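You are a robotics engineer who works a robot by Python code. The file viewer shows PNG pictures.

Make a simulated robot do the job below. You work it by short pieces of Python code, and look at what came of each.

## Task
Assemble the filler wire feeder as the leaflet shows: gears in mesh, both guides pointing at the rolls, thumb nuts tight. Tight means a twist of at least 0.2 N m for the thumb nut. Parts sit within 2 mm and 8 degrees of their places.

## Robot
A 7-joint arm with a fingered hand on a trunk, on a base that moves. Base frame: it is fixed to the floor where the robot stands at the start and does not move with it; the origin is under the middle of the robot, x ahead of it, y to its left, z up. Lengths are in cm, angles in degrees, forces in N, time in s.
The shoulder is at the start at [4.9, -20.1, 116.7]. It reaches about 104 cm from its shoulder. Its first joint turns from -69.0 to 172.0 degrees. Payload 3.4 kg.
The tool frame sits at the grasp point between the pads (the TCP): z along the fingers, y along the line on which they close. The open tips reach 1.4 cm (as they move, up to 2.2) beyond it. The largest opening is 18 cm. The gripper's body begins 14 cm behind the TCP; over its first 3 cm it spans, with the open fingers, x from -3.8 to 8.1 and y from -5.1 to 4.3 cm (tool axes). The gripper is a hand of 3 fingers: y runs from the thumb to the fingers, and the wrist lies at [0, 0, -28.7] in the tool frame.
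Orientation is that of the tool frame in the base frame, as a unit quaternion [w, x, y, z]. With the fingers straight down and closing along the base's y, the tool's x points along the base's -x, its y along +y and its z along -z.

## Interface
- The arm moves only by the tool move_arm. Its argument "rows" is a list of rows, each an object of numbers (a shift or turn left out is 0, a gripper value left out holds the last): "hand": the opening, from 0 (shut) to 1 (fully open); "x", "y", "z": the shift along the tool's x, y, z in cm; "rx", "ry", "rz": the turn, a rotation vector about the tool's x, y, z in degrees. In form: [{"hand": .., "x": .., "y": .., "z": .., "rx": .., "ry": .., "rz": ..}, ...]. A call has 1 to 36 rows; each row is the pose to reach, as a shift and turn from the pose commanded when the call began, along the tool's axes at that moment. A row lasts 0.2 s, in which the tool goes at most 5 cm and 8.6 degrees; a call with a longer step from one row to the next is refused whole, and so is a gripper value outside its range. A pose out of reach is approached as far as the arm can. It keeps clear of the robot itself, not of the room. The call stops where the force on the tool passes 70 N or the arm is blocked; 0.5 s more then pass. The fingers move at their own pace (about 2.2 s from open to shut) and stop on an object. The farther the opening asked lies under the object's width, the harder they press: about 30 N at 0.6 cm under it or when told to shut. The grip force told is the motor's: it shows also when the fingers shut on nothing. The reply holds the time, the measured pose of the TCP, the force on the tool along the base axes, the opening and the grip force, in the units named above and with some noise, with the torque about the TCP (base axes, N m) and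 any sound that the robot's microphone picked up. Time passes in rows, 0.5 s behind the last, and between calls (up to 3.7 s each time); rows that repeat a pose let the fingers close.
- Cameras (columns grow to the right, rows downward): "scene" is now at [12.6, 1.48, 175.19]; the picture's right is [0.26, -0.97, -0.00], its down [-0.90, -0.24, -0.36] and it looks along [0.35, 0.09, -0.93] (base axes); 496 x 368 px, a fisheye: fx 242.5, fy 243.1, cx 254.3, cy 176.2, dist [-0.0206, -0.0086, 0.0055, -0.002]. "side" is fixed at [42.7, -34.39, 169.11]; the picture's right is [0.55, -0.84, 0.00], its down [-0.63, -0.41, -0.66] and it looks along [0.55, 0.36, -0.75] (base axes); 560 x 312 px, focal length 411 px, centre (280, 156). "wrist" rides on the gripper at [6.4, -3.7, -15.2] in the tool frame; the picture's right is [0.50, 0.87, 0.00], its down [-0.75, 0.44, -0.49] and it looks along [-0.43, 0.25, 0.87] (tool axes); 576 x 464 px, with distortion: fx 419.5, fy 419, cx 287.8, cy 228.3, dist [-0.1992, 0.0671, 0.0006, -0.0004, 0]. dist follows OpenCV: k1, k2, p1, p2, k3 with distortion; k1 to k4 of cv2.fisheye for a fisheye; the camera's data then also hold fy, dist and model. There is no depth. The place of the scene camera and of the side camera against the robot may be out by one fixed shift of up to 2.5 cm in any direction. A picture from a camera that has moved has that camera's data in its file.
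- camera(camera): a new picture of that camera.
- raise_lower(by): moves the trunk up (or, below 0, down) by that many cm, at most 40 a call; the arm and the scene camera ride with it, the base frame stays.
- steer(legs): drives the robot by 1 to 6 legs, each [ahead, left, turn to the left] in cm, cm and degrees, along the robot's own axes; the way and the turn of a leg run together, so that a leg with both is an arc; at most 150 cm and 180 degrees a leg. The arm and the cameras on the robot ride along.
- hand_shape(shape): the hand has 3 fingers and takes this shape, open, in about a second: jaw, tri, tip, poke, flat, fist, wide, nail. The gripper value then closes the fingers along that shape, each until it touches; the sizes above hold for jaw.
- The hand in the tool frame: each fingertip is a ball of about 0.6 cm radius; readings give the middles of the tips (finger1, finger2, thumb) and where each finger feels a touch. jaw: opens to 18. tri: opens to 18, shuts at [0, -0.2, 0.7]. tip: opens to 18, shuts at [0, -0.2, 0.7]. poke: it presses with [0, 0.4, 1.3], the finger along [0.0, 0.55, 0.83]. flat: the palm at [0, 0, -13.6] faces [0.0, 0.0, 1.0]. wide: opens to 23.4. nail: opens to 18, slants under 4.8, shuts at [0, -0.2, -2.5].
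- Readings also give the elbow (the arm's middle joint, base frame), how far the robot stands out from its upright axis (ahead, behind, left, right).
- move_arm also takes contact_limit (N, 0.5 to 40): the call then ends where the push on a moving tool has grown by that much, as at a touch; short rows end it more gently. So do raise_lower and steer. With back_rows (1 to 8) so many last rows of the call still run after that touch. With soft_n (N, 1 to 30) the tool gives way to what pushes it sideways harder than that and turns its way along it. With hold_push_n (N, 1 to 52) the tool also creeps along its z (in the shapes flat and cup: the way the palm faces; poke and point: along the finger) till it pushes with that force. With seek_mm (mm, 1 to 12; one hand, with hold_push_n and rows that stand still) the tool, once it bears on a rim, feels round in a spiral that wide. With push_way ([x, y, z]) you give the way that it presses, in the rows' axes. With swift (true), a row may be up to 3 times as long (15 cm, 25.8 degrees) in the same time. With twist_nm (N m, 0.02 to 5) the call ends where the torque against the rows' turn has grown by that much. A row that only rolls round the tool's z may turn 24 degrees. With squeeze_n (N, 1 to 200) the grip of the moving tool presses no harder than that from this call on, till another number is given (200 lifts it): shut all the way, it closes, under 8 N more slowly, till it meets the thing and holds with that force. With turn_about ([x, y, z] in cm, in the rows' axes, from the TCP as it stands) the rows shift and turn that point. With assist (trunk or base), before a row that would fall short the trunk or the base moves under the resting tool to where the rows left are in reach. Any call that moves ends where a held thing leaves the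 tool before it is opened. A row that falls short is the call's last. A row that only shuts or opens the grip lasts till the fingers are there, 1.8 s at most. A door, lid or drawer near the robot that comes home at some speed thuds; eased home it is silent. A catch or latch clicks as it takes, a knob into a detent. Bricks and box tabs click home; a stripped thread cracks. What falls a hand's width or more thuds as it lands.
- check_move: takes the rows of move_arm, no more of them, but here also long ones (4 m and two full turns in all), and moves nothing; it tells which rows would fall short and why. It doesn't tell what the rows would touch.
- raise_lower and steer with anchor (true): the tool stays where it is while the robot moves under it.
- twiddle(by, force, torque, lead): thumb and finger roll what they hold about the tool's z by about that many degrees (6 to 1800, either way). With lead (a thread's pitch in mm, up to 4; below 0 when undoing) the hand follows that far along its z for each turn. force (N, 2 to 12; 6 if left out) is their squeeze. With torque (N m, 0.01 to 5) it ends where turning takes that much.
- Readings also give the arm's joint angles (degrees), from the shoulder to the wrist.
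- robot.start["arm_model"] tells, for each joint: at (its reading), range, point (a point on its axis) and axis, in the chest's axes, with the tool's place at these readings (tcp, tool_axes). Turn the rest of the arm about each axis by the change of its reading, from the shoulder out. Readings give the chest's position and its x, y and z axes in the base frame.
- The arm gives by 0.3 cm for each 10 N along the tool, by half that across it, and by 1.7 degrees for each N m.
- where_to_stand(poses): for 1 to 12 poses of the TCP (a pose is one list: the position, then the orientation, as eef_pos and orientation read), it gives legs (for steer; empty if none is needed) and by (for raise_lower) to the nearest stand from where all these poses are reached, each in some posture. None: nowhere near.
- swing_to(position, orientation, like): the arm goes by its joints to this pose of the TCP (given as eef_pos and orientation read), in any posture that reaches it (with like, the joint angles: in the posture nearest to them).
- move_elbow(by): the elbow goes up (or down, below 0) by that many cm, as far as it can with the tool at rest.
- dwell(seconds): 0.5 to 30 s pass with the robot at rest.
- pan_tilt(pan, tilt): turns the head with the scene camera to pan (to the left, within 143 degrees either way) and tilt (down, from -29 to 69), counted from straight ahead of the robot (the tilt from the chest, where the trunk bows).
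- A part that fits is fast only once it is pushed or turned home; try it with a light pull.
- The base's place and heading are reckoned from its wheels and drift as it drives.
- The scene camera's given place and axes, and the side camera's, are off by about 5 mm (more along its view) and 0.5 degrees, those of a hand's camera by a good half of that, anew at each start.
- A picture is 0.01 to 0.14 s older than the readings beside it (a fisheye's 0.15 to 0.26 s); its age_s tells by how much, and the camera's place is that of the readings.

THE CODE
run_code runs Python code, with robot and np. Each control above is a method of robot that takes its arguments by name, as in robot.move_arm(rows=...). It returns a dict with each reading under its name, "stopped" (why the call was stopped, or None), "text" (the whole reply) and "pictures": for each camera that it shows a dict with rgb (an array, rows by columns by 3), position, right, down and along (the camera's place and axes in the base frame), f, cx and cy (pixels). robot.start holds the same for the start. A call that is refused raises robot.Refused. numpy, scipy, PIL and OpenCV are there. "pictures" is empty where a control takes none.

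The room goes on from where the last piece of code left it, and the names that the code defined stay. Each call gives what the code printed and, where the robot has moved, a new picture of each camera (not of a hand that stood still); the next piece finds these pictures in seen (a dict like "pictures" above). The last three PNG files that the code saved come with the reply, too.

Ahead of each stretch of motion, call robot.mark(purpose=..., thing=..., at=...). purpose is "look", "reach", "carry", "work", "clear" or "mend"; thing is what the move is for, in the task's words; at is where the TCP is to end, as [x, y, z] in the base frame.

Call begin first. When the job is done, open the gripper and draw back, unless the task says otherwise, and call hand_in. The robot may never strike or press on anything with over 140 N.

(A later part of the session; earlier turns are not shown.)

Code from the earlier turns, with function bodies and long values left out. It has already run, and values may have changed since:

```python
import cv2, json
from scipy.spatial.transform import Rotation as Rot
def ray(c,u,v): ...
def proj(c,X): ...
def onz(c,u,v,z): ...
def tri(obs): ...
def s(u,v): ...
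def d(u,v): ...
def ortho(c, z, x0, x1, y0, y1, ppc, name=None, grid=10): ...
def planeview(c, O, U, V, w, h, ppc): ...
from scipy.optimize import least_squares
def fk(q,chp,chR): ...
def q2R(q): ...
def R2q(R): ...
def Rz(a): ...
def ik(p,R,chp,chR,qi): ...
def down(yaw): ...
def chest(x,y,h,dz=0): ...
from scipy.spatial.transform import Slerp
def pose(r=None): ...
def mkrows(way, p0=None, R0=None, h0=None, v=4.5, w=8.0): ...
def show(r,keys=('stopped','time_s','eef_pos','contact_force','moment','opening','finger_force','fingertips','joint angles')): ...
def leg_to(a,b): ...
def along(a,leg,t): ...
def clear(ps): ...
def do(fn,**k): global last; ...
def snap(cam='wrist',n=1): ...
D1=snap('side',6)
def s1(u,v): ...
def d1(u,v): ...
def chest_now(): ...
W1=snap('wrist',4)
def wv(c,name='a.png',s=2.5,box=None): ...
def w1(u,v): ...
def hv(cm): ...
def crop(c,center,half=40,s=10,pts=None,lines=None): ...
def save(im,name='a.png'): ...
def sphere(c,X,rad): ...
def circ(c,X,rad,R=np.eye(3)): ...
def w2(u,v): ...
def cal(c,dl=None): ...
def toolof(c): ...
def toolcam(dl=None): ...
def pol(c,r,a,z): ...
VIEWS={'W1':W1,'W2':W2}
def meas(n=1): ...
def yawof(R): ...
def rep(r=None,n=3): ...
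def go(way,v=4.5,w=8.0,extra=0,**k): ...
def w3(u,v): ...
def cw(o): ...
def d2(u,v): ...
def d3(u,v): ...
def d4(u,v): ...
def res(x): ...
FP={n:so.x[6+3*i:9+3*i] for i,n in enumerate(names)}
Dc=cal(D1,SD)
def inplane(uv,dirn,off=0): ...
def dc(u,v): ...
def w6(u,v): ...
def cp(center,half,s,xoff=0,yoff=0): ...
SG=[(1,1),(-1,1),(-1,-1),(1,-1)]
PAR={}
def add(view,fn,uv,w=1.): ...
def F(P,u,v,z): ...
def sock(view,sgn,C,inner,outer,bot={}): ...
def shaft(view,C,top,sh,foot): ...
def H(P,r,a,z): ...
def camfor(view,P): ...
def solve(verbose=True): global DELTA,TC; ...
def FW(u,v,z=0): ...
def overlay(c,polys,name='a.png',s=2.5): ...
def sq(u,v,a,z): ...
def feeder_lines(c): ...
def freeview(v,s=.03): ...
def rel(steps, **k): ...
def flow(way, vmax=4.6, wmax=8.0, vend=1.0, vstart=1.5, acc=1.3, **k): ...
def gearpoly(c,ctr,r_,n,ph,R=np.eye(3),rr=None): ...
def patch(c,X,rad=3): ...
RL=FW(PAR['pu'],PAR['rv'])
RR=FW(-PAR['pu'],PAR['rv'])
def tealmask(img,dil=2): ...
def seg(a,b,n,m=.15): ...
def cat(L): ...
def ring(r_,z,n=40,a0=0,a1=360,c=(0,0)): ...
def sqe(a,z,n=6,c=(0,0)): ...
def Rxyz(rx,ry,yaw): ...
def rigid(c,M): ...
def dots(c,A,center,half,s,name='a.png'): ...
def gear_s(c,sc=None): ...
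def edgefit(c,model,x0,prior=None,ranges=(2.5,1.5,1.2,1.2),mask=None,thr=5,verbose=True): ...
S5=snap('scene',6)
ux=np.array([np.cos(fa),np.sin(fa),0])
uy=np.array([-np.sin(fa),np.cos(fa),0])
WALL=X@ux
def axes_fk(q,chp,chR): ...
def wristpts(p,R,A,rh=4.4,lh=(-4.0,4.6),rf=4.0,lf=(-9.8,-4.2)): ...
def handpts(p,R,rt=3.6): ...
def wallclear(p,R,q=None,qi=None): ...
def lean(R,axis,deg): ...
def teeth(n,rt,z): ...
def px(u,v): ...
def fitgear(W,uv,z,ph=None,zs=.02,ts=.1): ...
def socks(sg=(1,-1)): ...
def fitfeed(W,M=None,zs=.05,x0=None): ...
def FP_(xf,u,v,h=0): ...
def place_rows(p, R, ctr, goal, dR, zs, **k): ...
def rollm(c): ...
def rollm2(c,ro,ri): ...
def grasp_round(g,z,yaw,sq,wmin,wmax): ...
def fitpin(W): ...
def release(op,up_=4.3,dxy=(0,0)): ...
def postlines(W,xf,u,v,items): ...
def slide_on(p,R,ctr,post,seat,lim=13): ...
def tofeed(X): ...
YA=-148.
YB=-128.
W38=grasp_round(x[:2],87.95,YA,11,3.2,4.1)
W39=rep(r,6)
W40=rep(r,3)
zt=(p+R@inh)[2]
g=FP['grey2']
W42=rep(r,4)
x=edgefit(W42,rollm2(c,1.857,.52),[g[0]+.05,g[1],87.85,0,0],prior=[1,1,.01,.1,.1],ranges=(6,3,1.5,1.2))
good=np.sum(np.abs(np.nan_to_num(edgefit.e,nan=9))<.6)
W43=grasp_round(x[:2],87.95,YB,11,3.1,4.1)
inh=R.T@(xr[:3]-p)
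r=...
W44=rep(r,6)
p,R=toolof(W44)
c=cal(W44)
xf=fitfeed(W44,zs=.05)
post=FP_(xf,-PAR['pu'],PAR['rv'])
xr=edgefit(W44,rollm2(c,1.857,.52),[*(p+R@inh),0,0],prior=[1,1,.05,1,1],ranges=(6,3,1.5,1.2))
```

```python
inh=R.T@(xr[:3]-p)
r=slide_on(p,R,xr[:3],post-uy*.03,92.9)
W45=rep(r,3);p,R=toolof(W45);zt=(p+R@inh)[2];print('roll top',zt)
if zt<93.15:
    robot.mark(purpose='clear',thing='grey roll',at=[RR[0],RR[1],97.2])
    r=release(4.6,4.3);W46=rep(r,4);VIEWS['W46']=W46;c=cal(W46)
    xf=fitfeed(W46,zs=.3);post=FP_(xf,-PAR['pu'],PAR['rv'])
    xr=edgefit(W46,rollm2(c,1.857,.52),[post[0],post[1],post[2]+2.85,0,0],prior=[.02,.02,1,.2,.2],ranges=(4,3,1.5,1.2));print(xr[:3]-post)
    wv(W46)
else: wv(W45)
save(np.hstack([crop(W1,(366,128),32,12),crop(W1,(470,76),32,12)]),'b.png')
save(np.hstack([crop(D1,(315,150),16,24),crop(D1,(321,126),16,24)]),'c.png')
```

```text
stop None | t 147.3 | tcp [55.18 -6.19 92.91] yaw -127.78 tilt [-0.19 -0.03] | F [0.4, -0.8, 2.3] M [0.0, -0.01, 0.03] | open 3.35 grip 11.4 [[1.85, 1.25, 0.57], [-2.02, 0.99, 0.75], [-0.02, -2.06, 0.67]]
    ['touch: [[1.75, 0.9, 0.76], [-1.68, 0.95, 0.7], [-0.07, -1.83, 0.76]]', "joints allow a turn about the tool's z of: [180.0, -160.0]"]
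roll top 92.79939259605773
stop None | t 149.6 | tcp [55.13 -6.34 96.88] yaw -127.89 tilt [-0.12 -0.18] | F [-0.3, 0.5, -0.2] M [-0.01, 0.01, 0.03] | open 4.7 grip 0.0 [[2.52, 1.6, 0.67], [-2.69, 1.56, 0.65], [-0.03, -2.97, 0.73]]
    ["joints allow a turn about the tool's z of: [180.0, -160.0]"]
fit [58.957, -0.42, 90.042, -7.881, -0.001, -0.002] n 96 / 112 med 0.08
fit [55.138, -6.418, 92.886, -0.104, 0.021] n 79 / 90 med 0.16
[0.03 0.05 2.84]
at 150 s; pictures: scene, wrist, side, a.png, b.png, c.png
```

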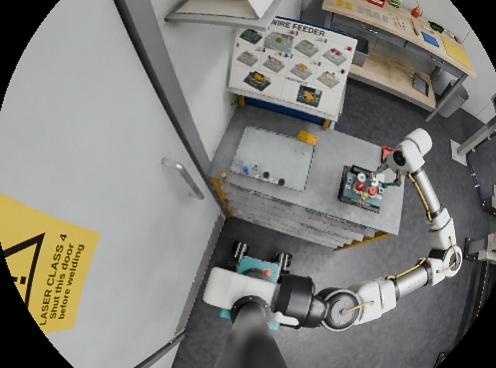

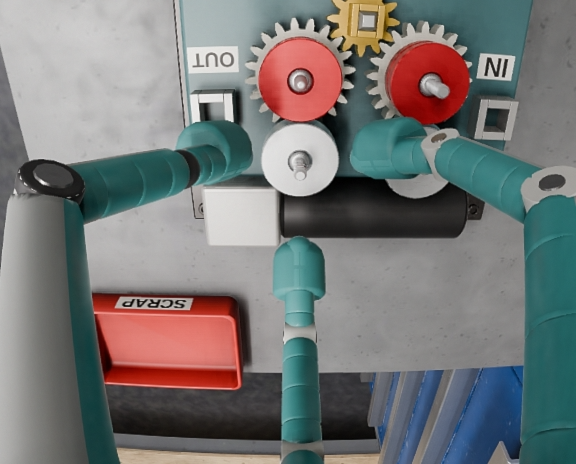

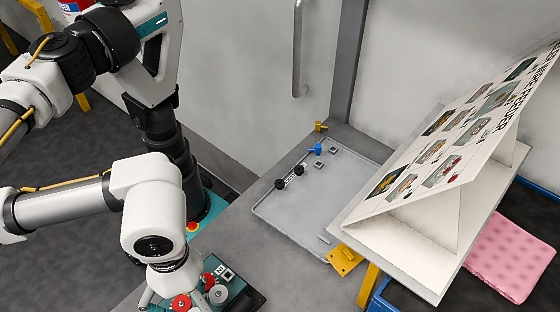

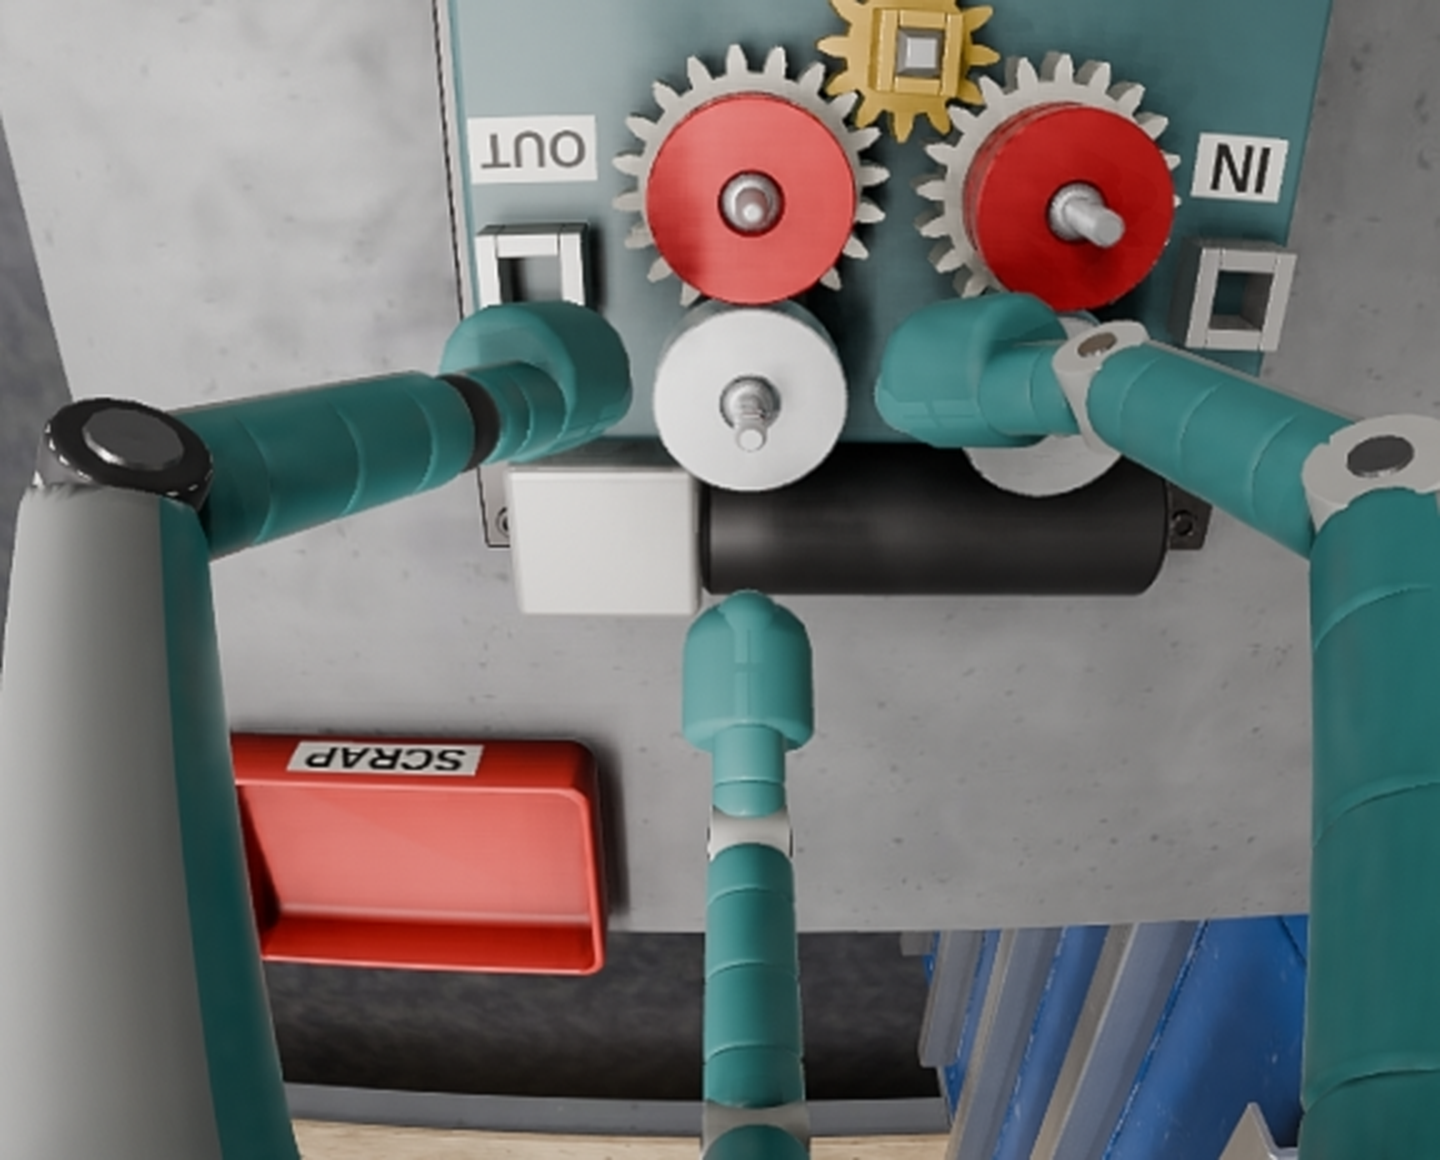

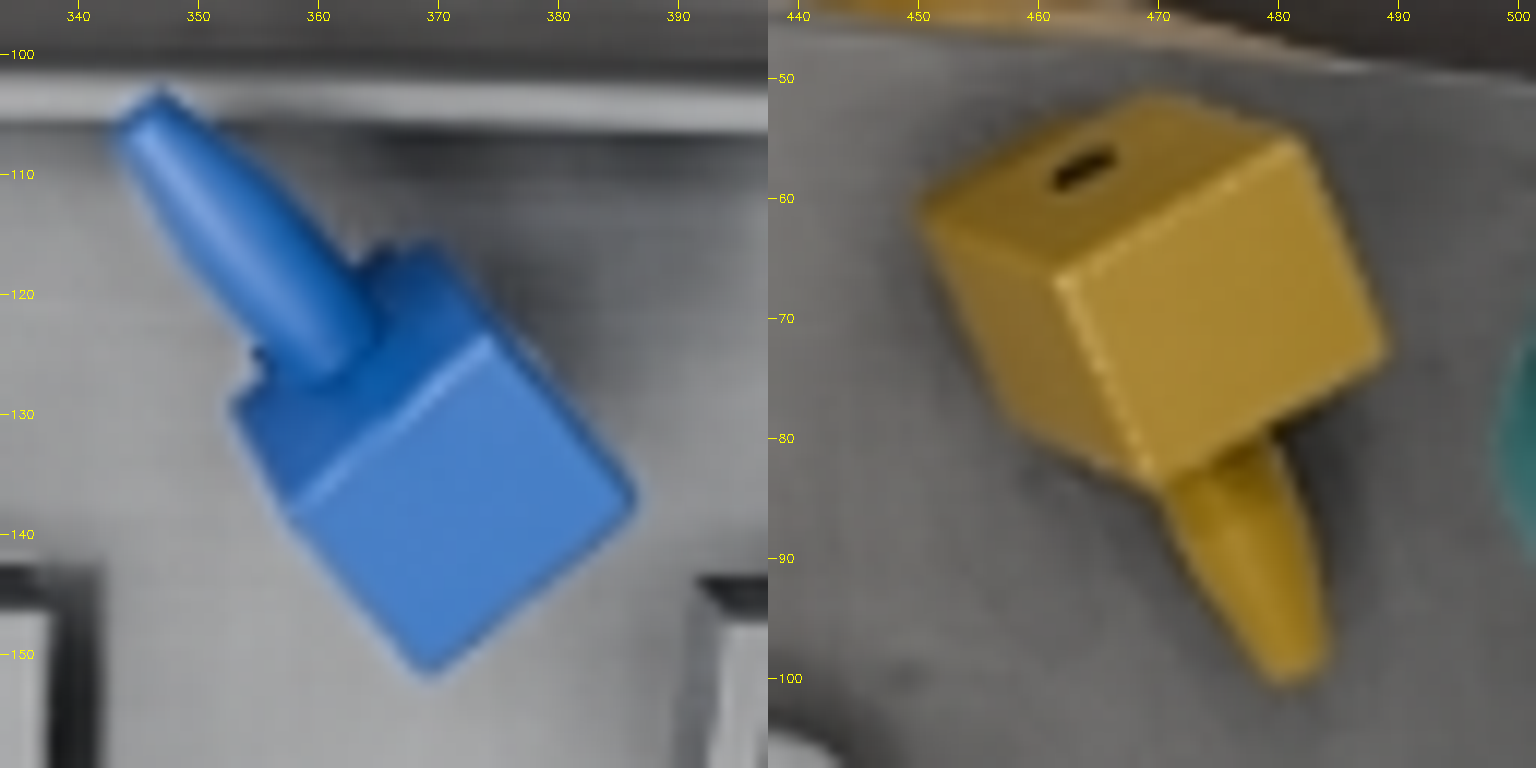

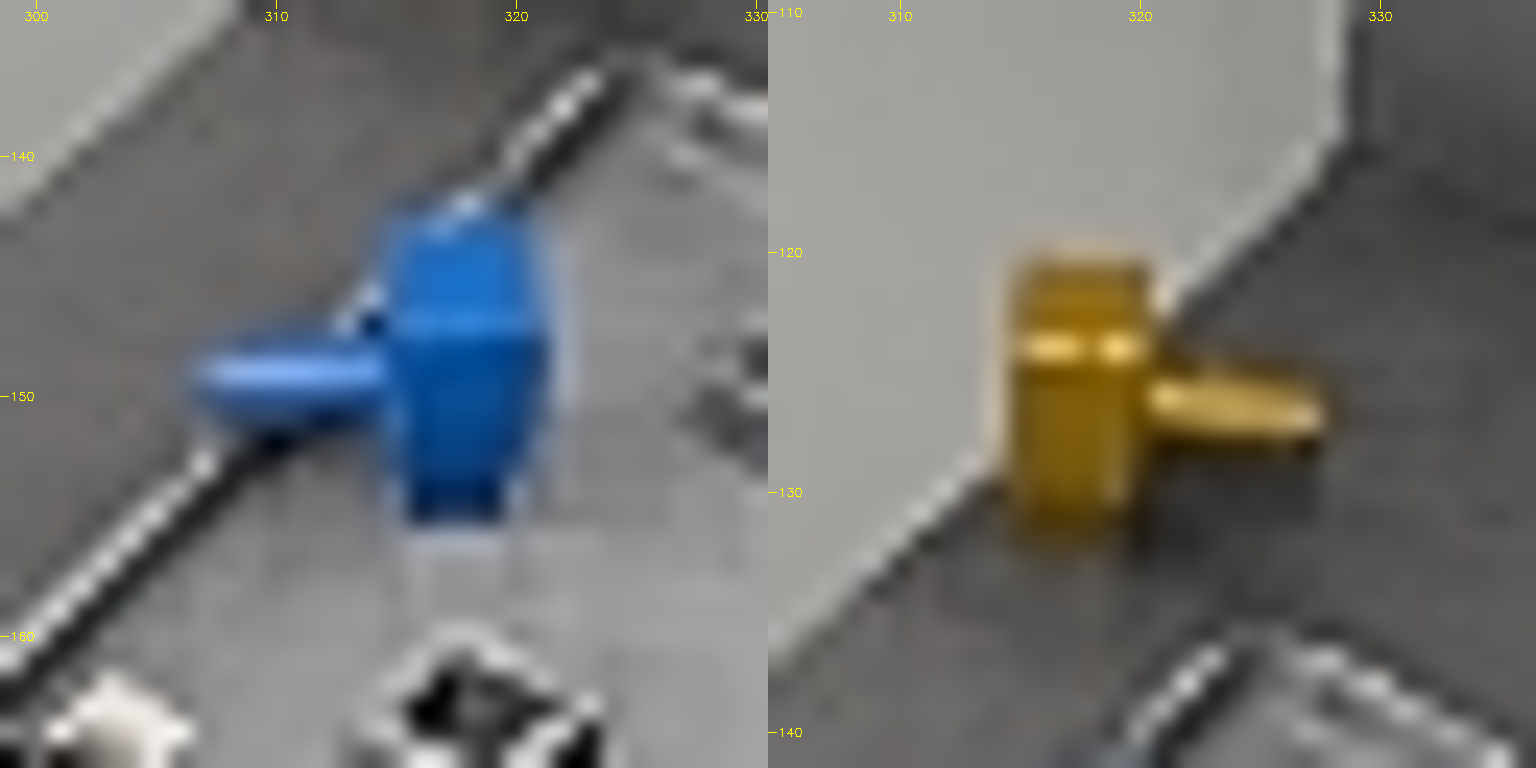

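```python
def d5(u,v): return (280+(u+.5)/6-.5,(v+.5)/6-.5)
def onplane(c,uv,n,dv):
    dd=ray(c,*uv);return c['position']+dd*(dv-c['position']@n)/(dd@n)
E=onplane(Dc,d5(476,350),ux,WALL);Fr=onplane(Dc,d5(455,350),uy,E@uy);Fl=onplane(Dc,d5(336,350),ux,Fr@ux)
B0=FP['brass'];print('frame',E,Fr,Fl,'dist',(Fr-B0)@ux,(Fr-B0)@uy,(Fl-B0)@uy)
S5c=S5
Hm=onplane(Dc,d5(165,520),ux,WALL);Hb=onplane(Dc,d5(98,400),uy,Hm@uy);print('handle',Hm,Hb,(Hb-B0)@ux,(Hb-B0)@uy)
c1=cal(W1)
C=cp((366,128),32,12);C2=cp((470,76),32,12,768)
for nm,CC,cor,z,tip in (('blue',C,[(489,333),(289,520),(428,681),(641,501)],90.28,(140,108)),('brass',C2,[(1149,480),(1391,356),(1297,133),(1057,277)],89.63,(1293,670))):
    for zz in (z,):
        Q=np.array([onz(c1,*CC(*k),zz) for k in cor]);e=(Q[0]+Q[1]-Q[2]-Q[3])
        print(nm,Q.mean(0),np.linalg.norm(Q-np.roll(Q,1,0),axis=1),np.degrees(np.arctan2(e[1],e[0])))
Cd=cp((315,150),16,24);Cd2=cp((321,126),16,24,768)
print('blue tip',tri([(c1,*C(140,108)),(Dc,*Cd(196,380))]),'brass tip',tri([(c1,*C2(1293,672)),(Dc,*Cd2(1328,420))]))
print('blue top',tri([(c1,*C(462,509)),(Dc,*Cd(462,268))]),'brass top',tri([(c1,*C2(1223,311)),(Dc,*Cd2(1082,305))]))
print('brass body foot',tri([(c1,*C2(918,205)),(Dc,*Cd2(1010,510))]))
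```

```text
frame [125.1   -4.69 108.09] [123.27  -4.43 109.09] [124.05   1.23 106.46] dist 7.694696958294408 -4.370306263901492 1.3528857955560414
handle [127.24  10.73  90.69] [121.41  11.54 101.36] 3.6598896191027537 11.195806391065688
blue [108.31  -3.57  90.28] [1.48 1.67 1.41 1.73] 127.52157487973673
brass [116.32   0.85  89.63] [1.44 1.7  1.55 1.7 ] -62.98452231504023
blue tip (array([106.6 ,  -1.23,  88.65]), [0.7, 0.2]) brass tip (array([117.57,  -1.79,  88.16]), [0.2, 0.1])
blue top (array([108.28,  -3.53,  90.3 ]), [0.5, 0.1]) brass top (array([116.23,   0.89,  89.74]), [0.4, 0.1])
brass body foot (array([115.33,   1.17,  86.94]), [0.0, 0.0])
at 150 s; pictures: none, as the robot has not moved
```

```python
BL=np.array([108.3,-3.55,90.3]);YBL=126.5+90-30-360
robot.mark(purpose='reach',thing='blue guide',at=[108.4,-3.4,90.3])
r=flow([((63,-6,97.8),-134,hv(3.7)),((100,-3.6,96),-168,hv(3.7)),((BL[0]+.2,BL[1]+.15,92.9),YBL,hv(3.7))])
W47=rep(r,6); VIEWS['W47']=W47
save(crop(W47,(290,165),75,9))
```

```text
stop None | t 153.5 | tcp [108.62  -3.54  93.32] yaw -173.53 tilt [-0.08  0.15] | F [0.0, 0.1, -0.2] M [-0.02, -0.02, -0.01] | open 3.74 grip 0.1 [[2.06, 1.29, 0.7], [-2.23, 1.13, 0.71], [0.0, -2.43, 0.65]]
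    ["joints allow a turn about the tool's z of: [80.0, -260.0]"]
at 153 s; pictures: scene, wrist, side, a.png
```

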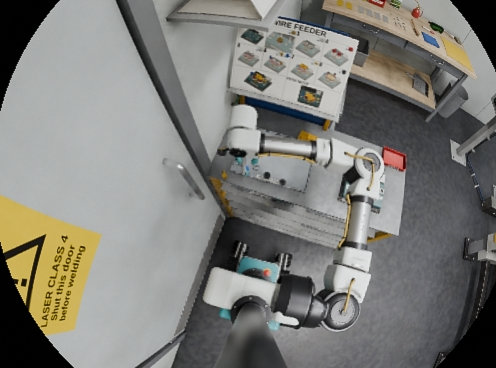

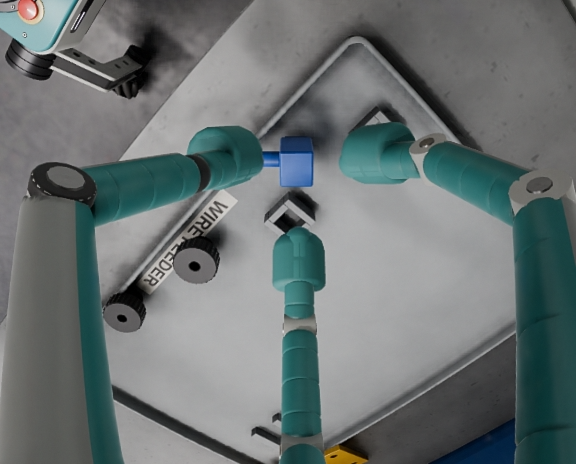

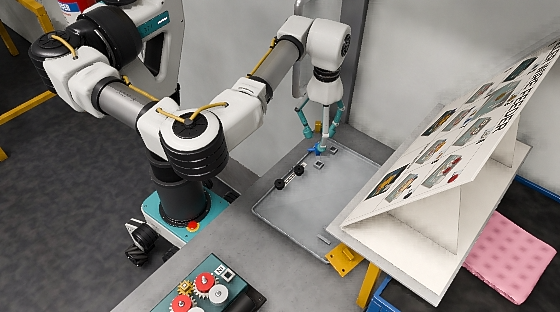

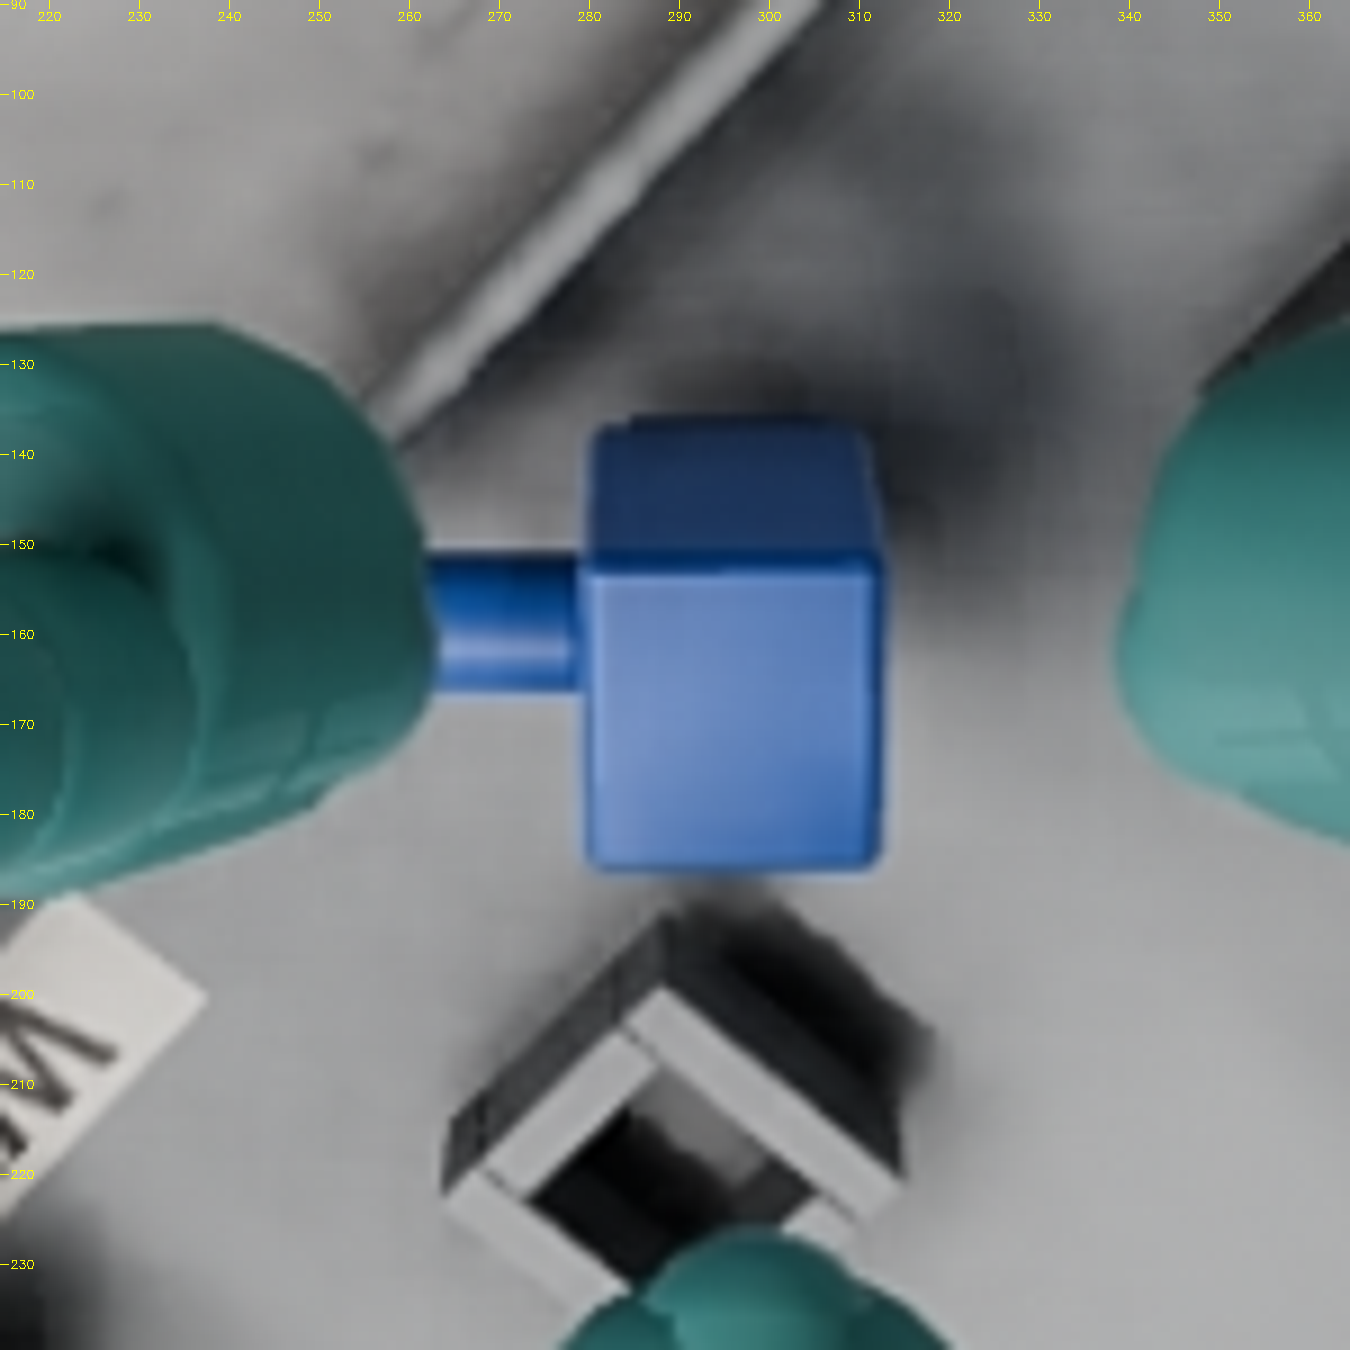

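```python
C47=cp((290,165),75,9);c47=cal(W47)
o47=[C47(583,562),C47(584,872),C47(882,872),C47(885,562)]
o1=[C(489,333),C(289,520),C(428,681),C(641,501)]
def gpt(x,l,w,h): return np.array([x[0],x[1],x[2]])+Rz(x[3])@np.array([l,w,h])
def rs(x):
    out=[]
    for (sl,sw),a,b in zip([(1,-1),(1,1),(-1,1),(-1,-1)],o47,o1):
        X=gpt(x,sl*x[4]/2,sw*x[5]/2,0);out+=list(proj(c47,X)[0]-a)+list((proj(c1,X+[x[9],x[10],0])[0]-b)*.7)
    out+=[proj(c47,gpt(x,0,-x[5]/2,-x[6]))[0][1]-C47(700,425)[1], proj(c47,gpt(x,0,-.6,-x[7]))[0][1]-C47(700,415)[1]]
    out+=[proj(c47,gpt(x,1.2,0,-x[8]))[0][1]-C47(500,622)[1]]
    out+=[x[9]/.08*.3,x[10]/.08*.3]
    return np.array(out)
so=least_squares(rs,[108.3,-3.55,90.3,126.5,1.5,1.7,2.6,3.7,1.6,0,0]);print(so.x,np.std(so.fun));XB=so.x
```

```text
[108.38  -3.49  90.2  127.04   1.53   1.71   2.38   3.42   1.51  -0.06  -0.11] 0.26478476271087303
at 153 s; pictures: none, as the robot has not moved
```

```python
YBL=XB[3]+180-150-360
g=XB[:3]+Rz(XB[3])@[.25,0,0]
r=go([((g[0],g[1],92.0),down(YBL),hv(3.3),.5),((g[0],g[1],90.15),down(YBL),hv(3.3),.45)],w=7.5,contact_limit=3)
W48=rep(r,4); VIEWS['W48']=W48; c=cal(W48)
def guideM(l=1.53,w=1.71): 
    V_=[(i*l/2,j*w/2,0) for i,j in SG];return cat([seg(V_[k],V_[(k+1)%4],10) for k in range(4)])
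x=edgefit(W48,rigid(c,guideM()),[*XB[:4],0,0],prior=[1,1,.05,5,.1,.1],ranges=(6,3,1.5,1.2))
p,R=toolof(W48);tp=np.array(r['fingertips'])@R.T+p
print([(Rz(-x[3])@(t-x[:3])).round(2) for t in tp])
save(crop(W48,(300,185),70,9,pts=rigid(c,guideM())(x)[0],lines=[sphere(c,t,.62) for t in tp]))
```

```text
stop None | t 155.9 | tcp [108.04  -3.33  89.96] yaw 156.89 tilt [0.3  0.14] | F [-0.6, -0.5, -0.9] M [0.0, -0.01, -0.03] | open 3.14 grip 0.1 [[1.92, 1.08, 0.71], [-1.99, 1.04, 0.82], [-0.04, -2.23, 0.79]]
    ["joints allow a turn about the tool's z of: [50.0, -290.0]"]
fit [108.318, -3.474, 90.149, 127.907, 0.009, -0.013] n 36 / 40 med 0.29
[array([-1.92,  0.15, -0.9 ]), array([ 1.52,  2.  , -1.02]), array([ 1.4 , -1.8 , -0.97])]
at 156 s; pictures: scene, wrist, side, a.png
```

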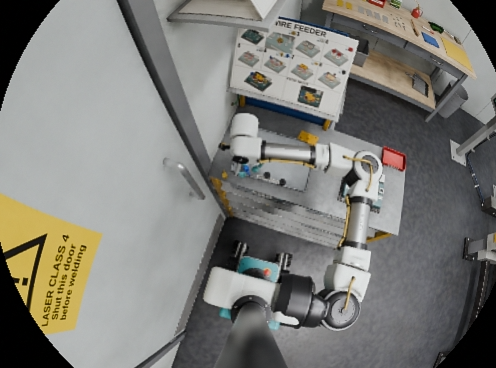

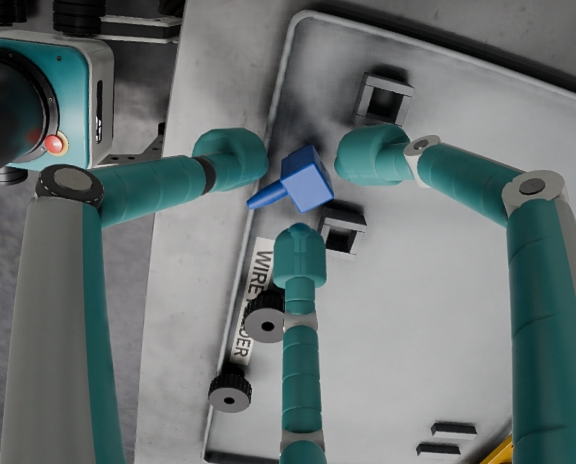

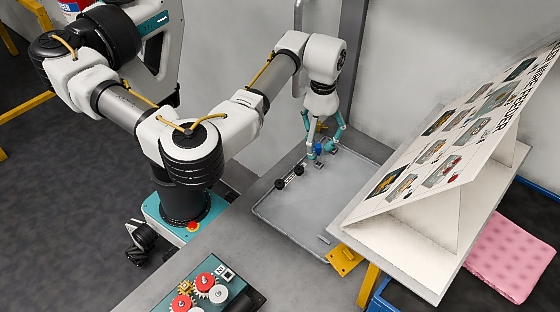

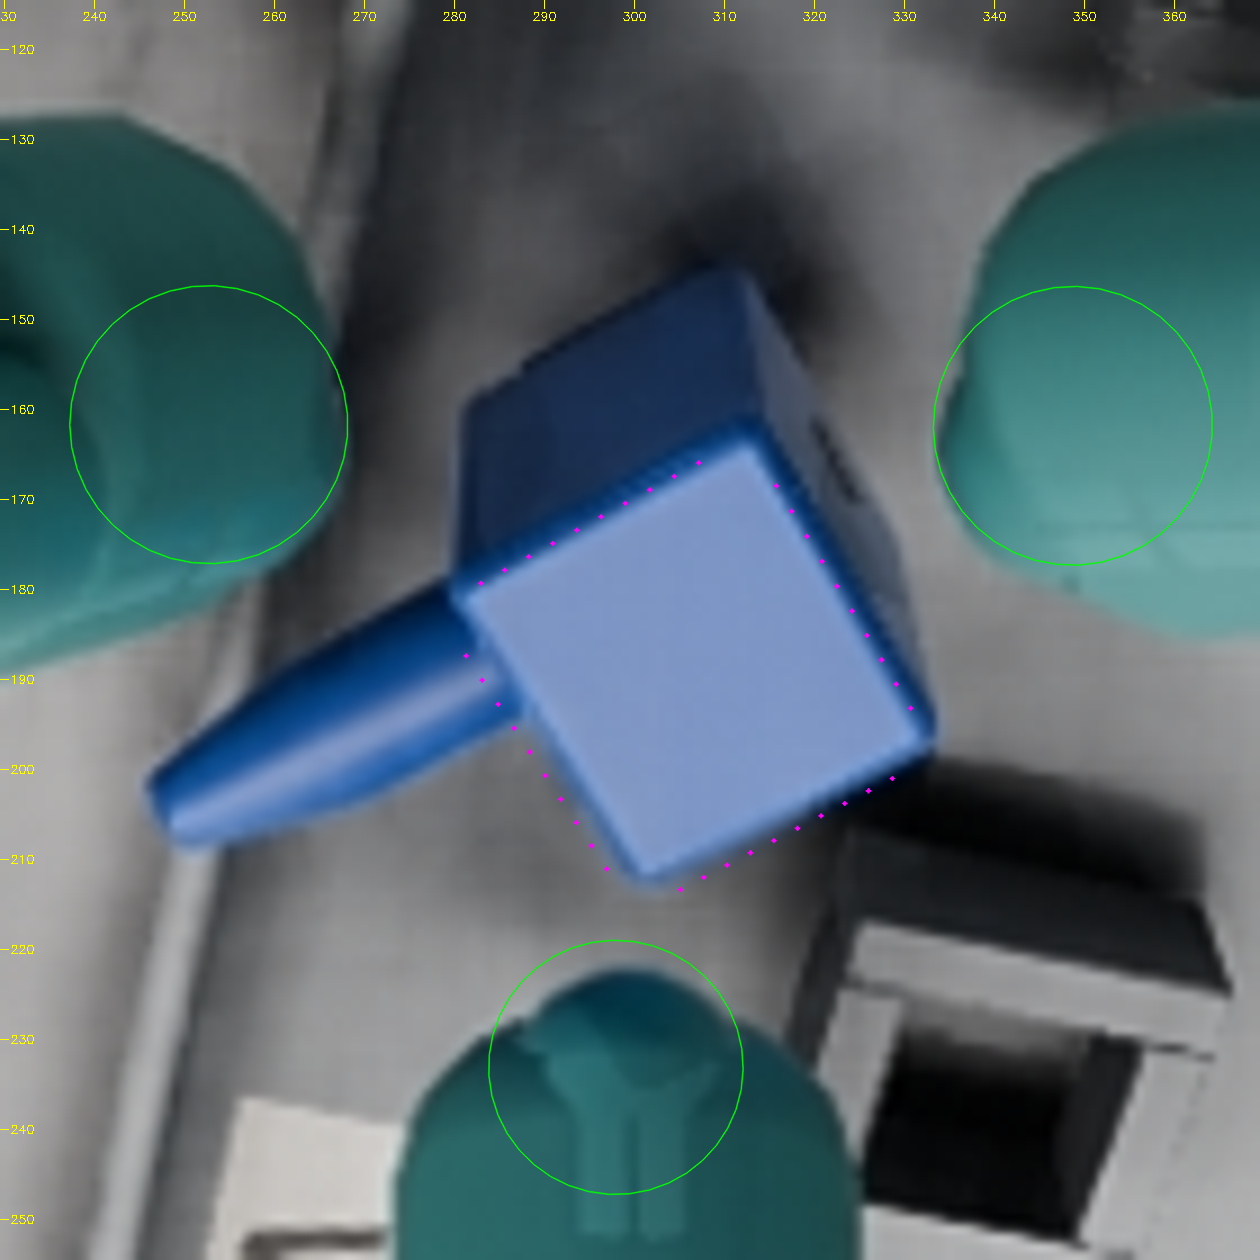

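```python
r=rel([(.13,.02,.15,0,None,1),(.13,.02,.15,0,0.0,1),(.13,.02,.15,0,0.0,1)],squeeze_n=7)
W49=rep(r,6); VIEWS['W49']=W49; c=cal(W49)
save(crop(W49,(300,185),70,9))
```

```text
stop None | t 157.4 | tcp [108.42  -3.13  90.28] yaw 156.83 tilt [0.25 0.2 ] | F [-0.4, 0.0, 0.1] M [0.0, -0.02, -0.02] | open 1.65 grip 4.6 [[1.33, 0.64, 0.71], [-1.31, 0.8, 0.7], [0.05, -1.32, 0.74]]
    ['mean force: [-0.1, 0.18, -0.28]', 'touch: [[0.96, 0.55, 0.7], [-0.9, 0.67, 0.69], [-0.21, -0.89, 0.64]]', "joints allow a turn about the tool's z of: [50.0, -290.0]"]
at 157 s; pictures: scene, wrist, side, a.png
```

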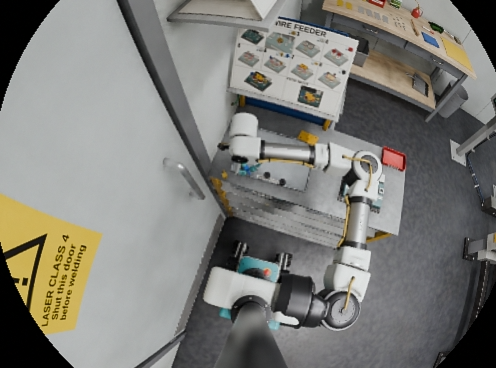

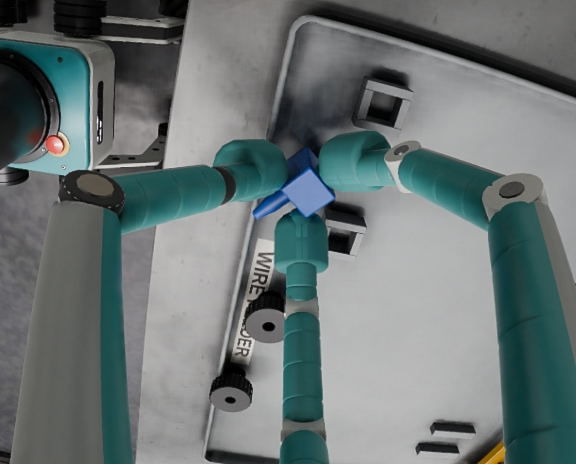

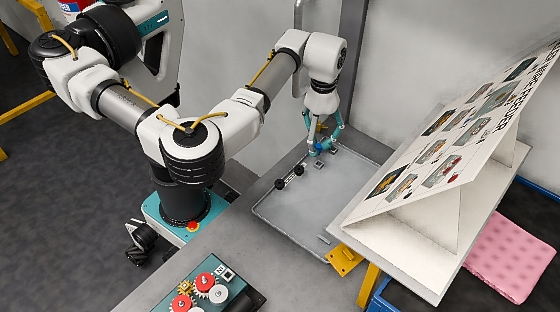

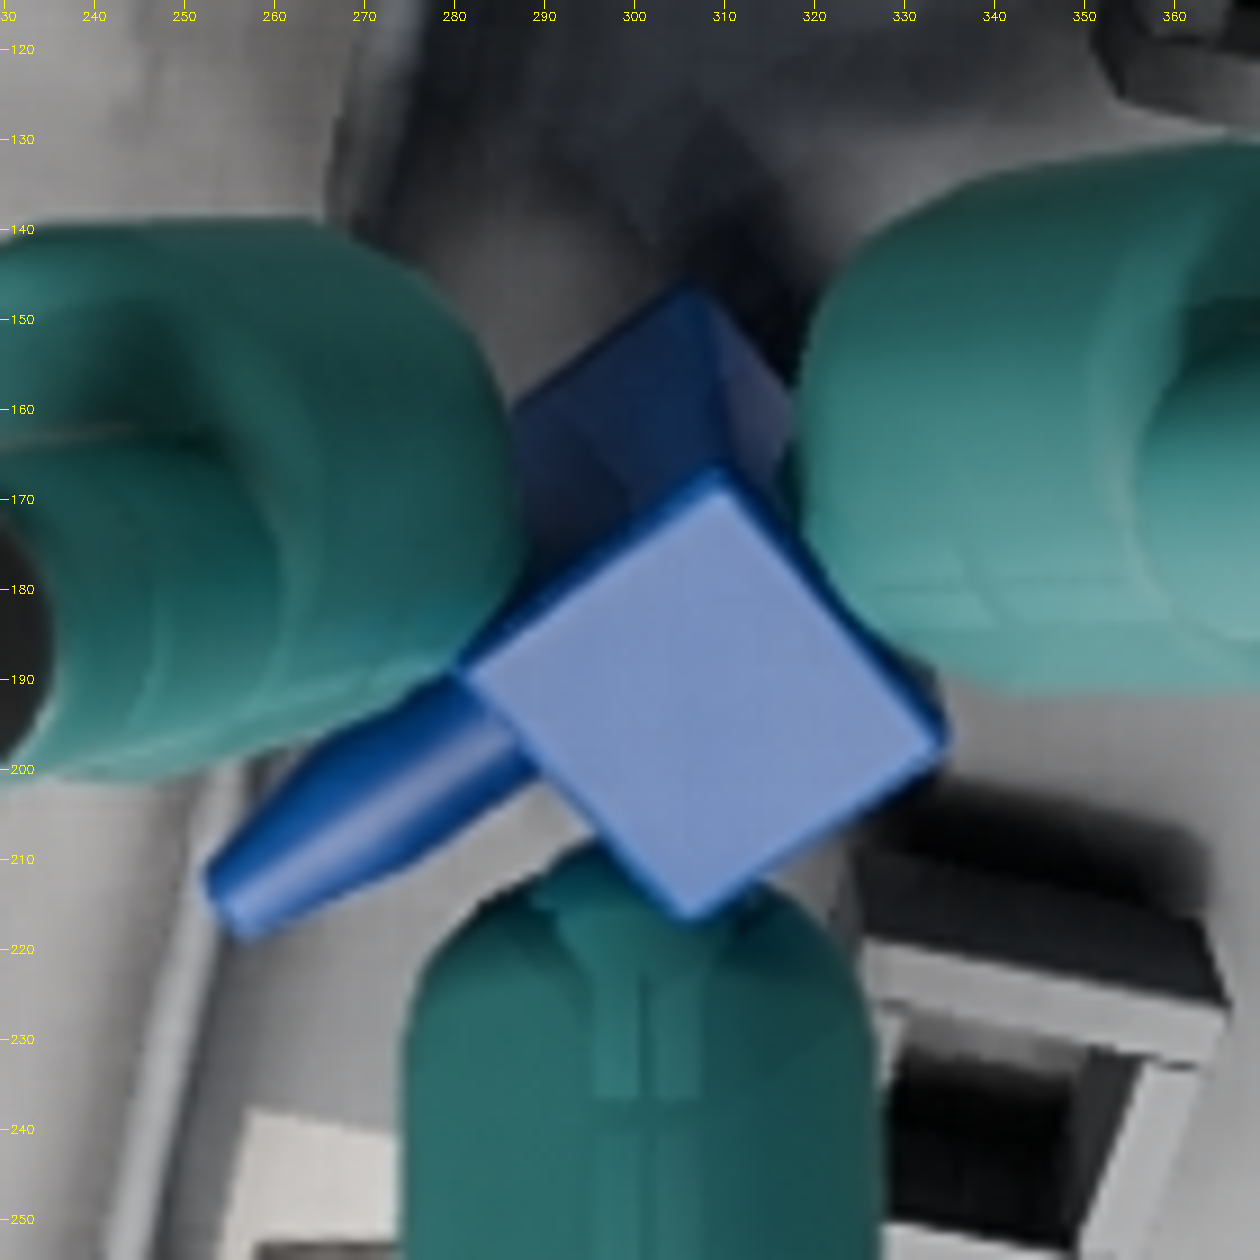

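```python
def guide_model(c,faces=('-w','-l')):
    # x: x,y,z(top),yaw,rx,ry, L,W,H,hn,rn,rt,lc,lt
    def f(x):
        R=Rxyz(x[4],x[5],x[3]);o=x[:3];L,Wd,Hh,hn,rn,rt,lc,lt=x[6:14];b=.06
        V_=[(i*(L/2-b),j*(Wd/2-b),0) for i,j in SG];E=[seg(V_[k],V_[(k+1)%4],10) for k in range(4)]
        for fc in faces:
            s_=1 if fc[0]=='+' else -1
            E.append(seg((-L/2,s_*Wd/2,-Hh),(L/2,s_*Wd/2,-Hh),12) if fc[1]=='w' else seg((s_*L/2,-Wd/2,-Hh),(s_*L/2,Wd/2,-Hh),12))
        vd=R.T@(o+R@np.array([1.8,0,-hn])-c['position']);n=np.cross([1,0,0],vd);n/=np.linalg.norm(n)
        for s_ in(1,-1):
            a=np.array([L/2+.35,0,-hn])+s_*rn*n;m=np.array([lc,0,-hn])+s_*rn*n;t=np.array([lt,0,-hn])+s_*rt*n
            E+=[seg(a,m,6),seg(m,t,8)]
        E.append(seg(np.array([lt,0,-hn])-rt*n,np.array([lt,0,-hn])+rt*n,4,.3))
        M=cat(E);return proj(c,M[0]@R.T+o),proj(c,M[1]@R.T+o)
    return f
def fingermask(W,dil=2):
    im=W['rgb'].astype(int);r_,g_,b_=im[...,0],im[...,1],im[...,2]
    m=((g_-r_)>0.33*g_)&(b_<g_*1.12)&(g_>25)
    return cv2.dilate(m.astype(np.uint8),np.ones((2*dil+1,)*2,np.uint8))>0
c=cal(W48)
G0=[1.53,1.71,2.4,1.5,.36,.19,1.9,2.95]
x=edgefit(W48,guide_model(c),[108.35,-3.49,90.15,127.3,0,0]+G0,prior=[1,1,.01,5,.02,.02,.1,.1,.3,.3,.05,.05,.3,.3],ranges=(4,2.5,1.5,1.2),mask=fingermask(W48),thr=3)
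GB=list(x[6:]);a=dots(W48,guide_model(c)(x)[0],(295,185),55,8,None)
c=cal(W49);p,R=toolof(W49);o=onz(c,307.7,192.8,x[2]+.2)
x=edgefit(W49,guide_model(c),[*o,135,-2,-3]+GB,prior=[1,1,.2,10,10,10]+[.001]*8,ranges=(5,3,2.5,1.5,1.2),mask=fingermask(W49),thr=3)
b=dots(W49,guide_model(c)(x)[0],(295,185),55,8,None);save(np.hstack([a,b]));print(x[:3]-p)
```

```text
fit [108.377, -3.51, 90.15, 126.944, 0.0, 0.0, 1.512, 1.75, 2.475, 1.522, 0.375, 0.206, 2.059, 2.906] n 95 / 96 med 0.08
fit [108.519, -3.379, 90.334, 135.426, 1.637, -1.584, 1.512, 1.75, 2.475, 1.522, 0.375, 0.206, 2.059, 2.906] n 77 / 96 med 0.12
[ 0.1  -0.25  0.06]
at 157 s; pictures: a.png
```

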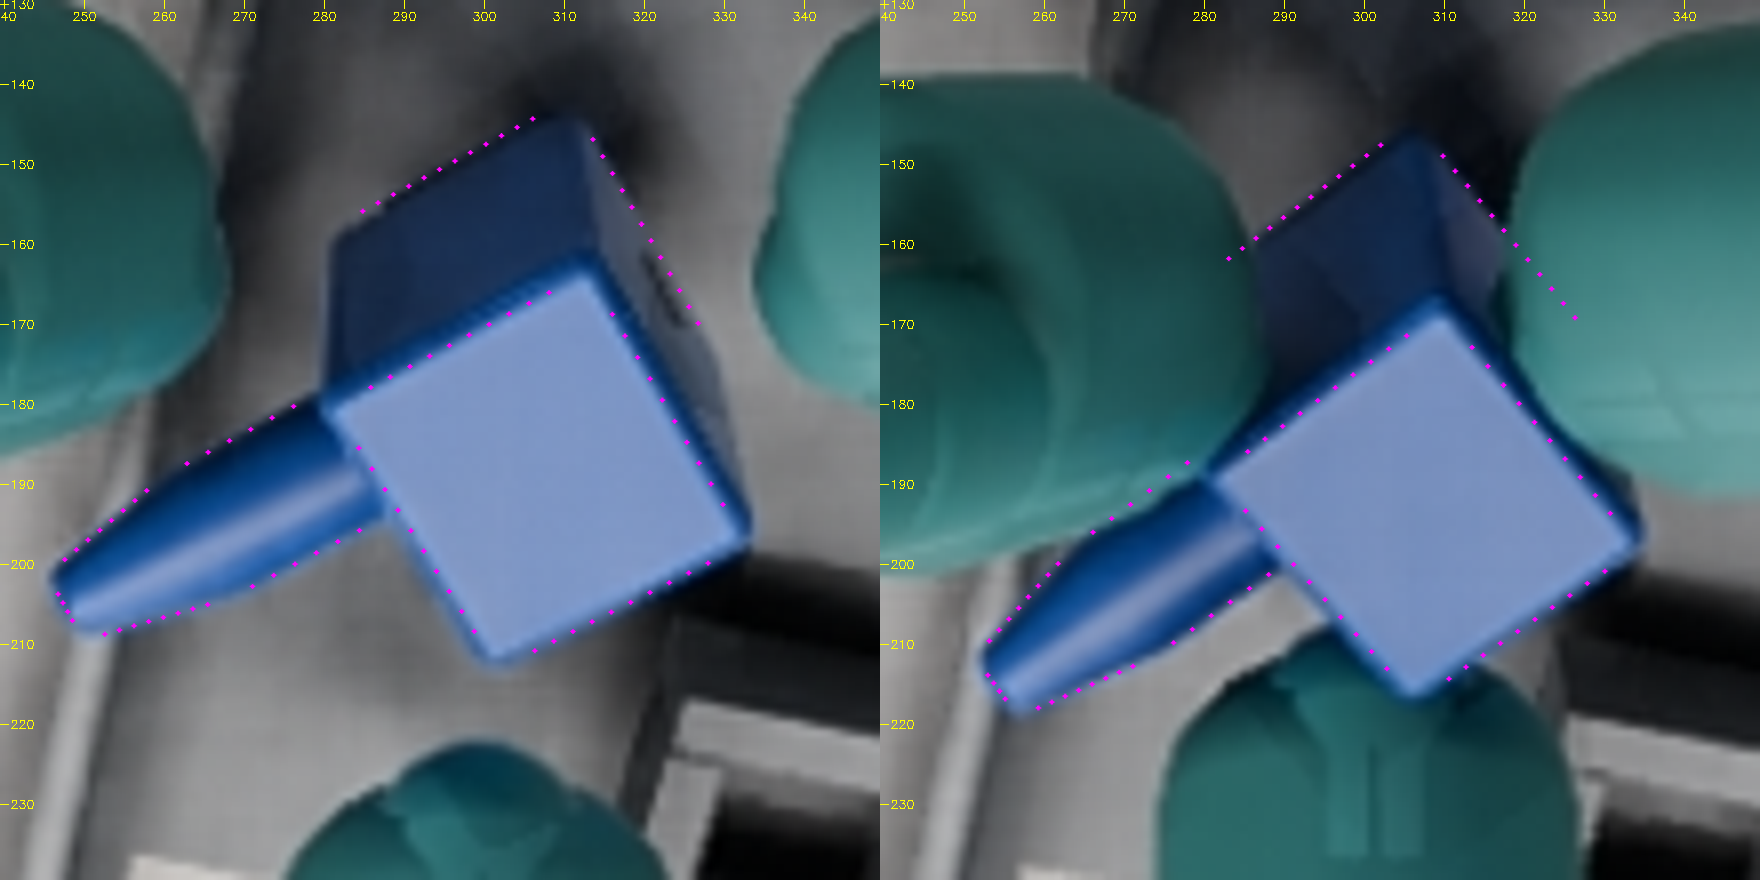

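```python
def part_in_tool(x,p,R): return R.T@(x[:3]-p),R.T@Rxyz(x[4],x[5],x[3])
def x_from(p,R,ph):
    Rg=R@ph[1];zz=Rg[:,2];rv=np.cross([0,0,1],zz);rv=rv/np.linalg.norm(rv)*np.arccos(np.clip(zz[2],-1,1))
    M=Rot.from_rotvec(rv).as_matrix().T@Rg
    return np.r_[p+R@ph[0],np.degrees(np.arctan2(M[1,0],M[0,0])),np.degrees(rv[:2])]
ph=part_in_tool(x,p,R)
SIN=FW(PAR['su'],PAR['sv']);SOUT=FW(-PAR['su'],PAR['sv']);print(SIN,SOUT)
Rp=Rz(172.15)@ph[1].T;pt=np.r_[SIN[:2],95.8]-Rp@ph[0]
robot.mark(purpose='carry',thing='blue guide',at=[SIN[0],SIN[1],93.5])
Rm=Slerp([0,1],Rot.from_matrix([R,Rp]))
r=flow([(p+[0,0,1.6],R,0.0),((104,-3.3,94.8),Rm(.15).as_matrix()),((73,-5.4,96.6),Rm(.95).as_matrix()),(pt,Rp)],vstart=.6,vend=.7,squeeze_n=10)
W50=rep(r,6);VIEWS['W50']=W50;p,R=toolof(W50);c=cal(W50)
xf=fitfeed(W50,zs=.05);xq=fitpin(W50)
x0=x_from(p,R,ph)
x=edgefit(W50,guide_model(c),list(x0)+GB,prior=[1,1,.2,10,10,10]+[.001]*8,ranges=(5,3,2.5,1.5,1.2),mask=fingermask(W50),thr=3)
a=dots(W50,np.vstack([guide_model(c)(x)[0],rigid(c,socks())(xf)[0]]),(295,175),65,9);print(x0)
```

```text
[65.72 -5.91  0.  ] [51.12 -3.9   0.  ]
stop None | t 161.2 | tcp [65.4  -6.03 95.69] yaw -166.25 tilt [-0.2  -2.03] | F [-0.2, -0.2, -1.1] M [0.0, 0.0, 0.0] | open 1.56 grip 7.8 [[1.18, 0.7, 0.74], [-1.14, 0.67, 0.78], [0.03, -1.08, 0.59]]
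    ['touch: [[0.91, 0.62, 0.71], [-0.87, 0.67, 0.7], [-0.1, -0.63, 0.59]]', "joints allow a turn about the tool's z of: [130.0, -210.0]"]
fit [58.978, -0.434, 90.021, -7.818, -0.002, 0.005] n 47 / 112 med 0.17
pinion 82 [58.976, -0.425, 90.006, -9.637, 0.002, 0.004]
fit [65.547, -6.236, 95.995, 173.262, -0.532, 0.337, 1.512, 1.75, 2.475, 1.522, 0.375, 0.206, 2.059, 2.906] n 41 / 96 med 0.38
[ 65.62  -6.16  95.75 172.34  -0.08  -0.01]
at 161 s; pictures: scene, wrist, side, a.png
```

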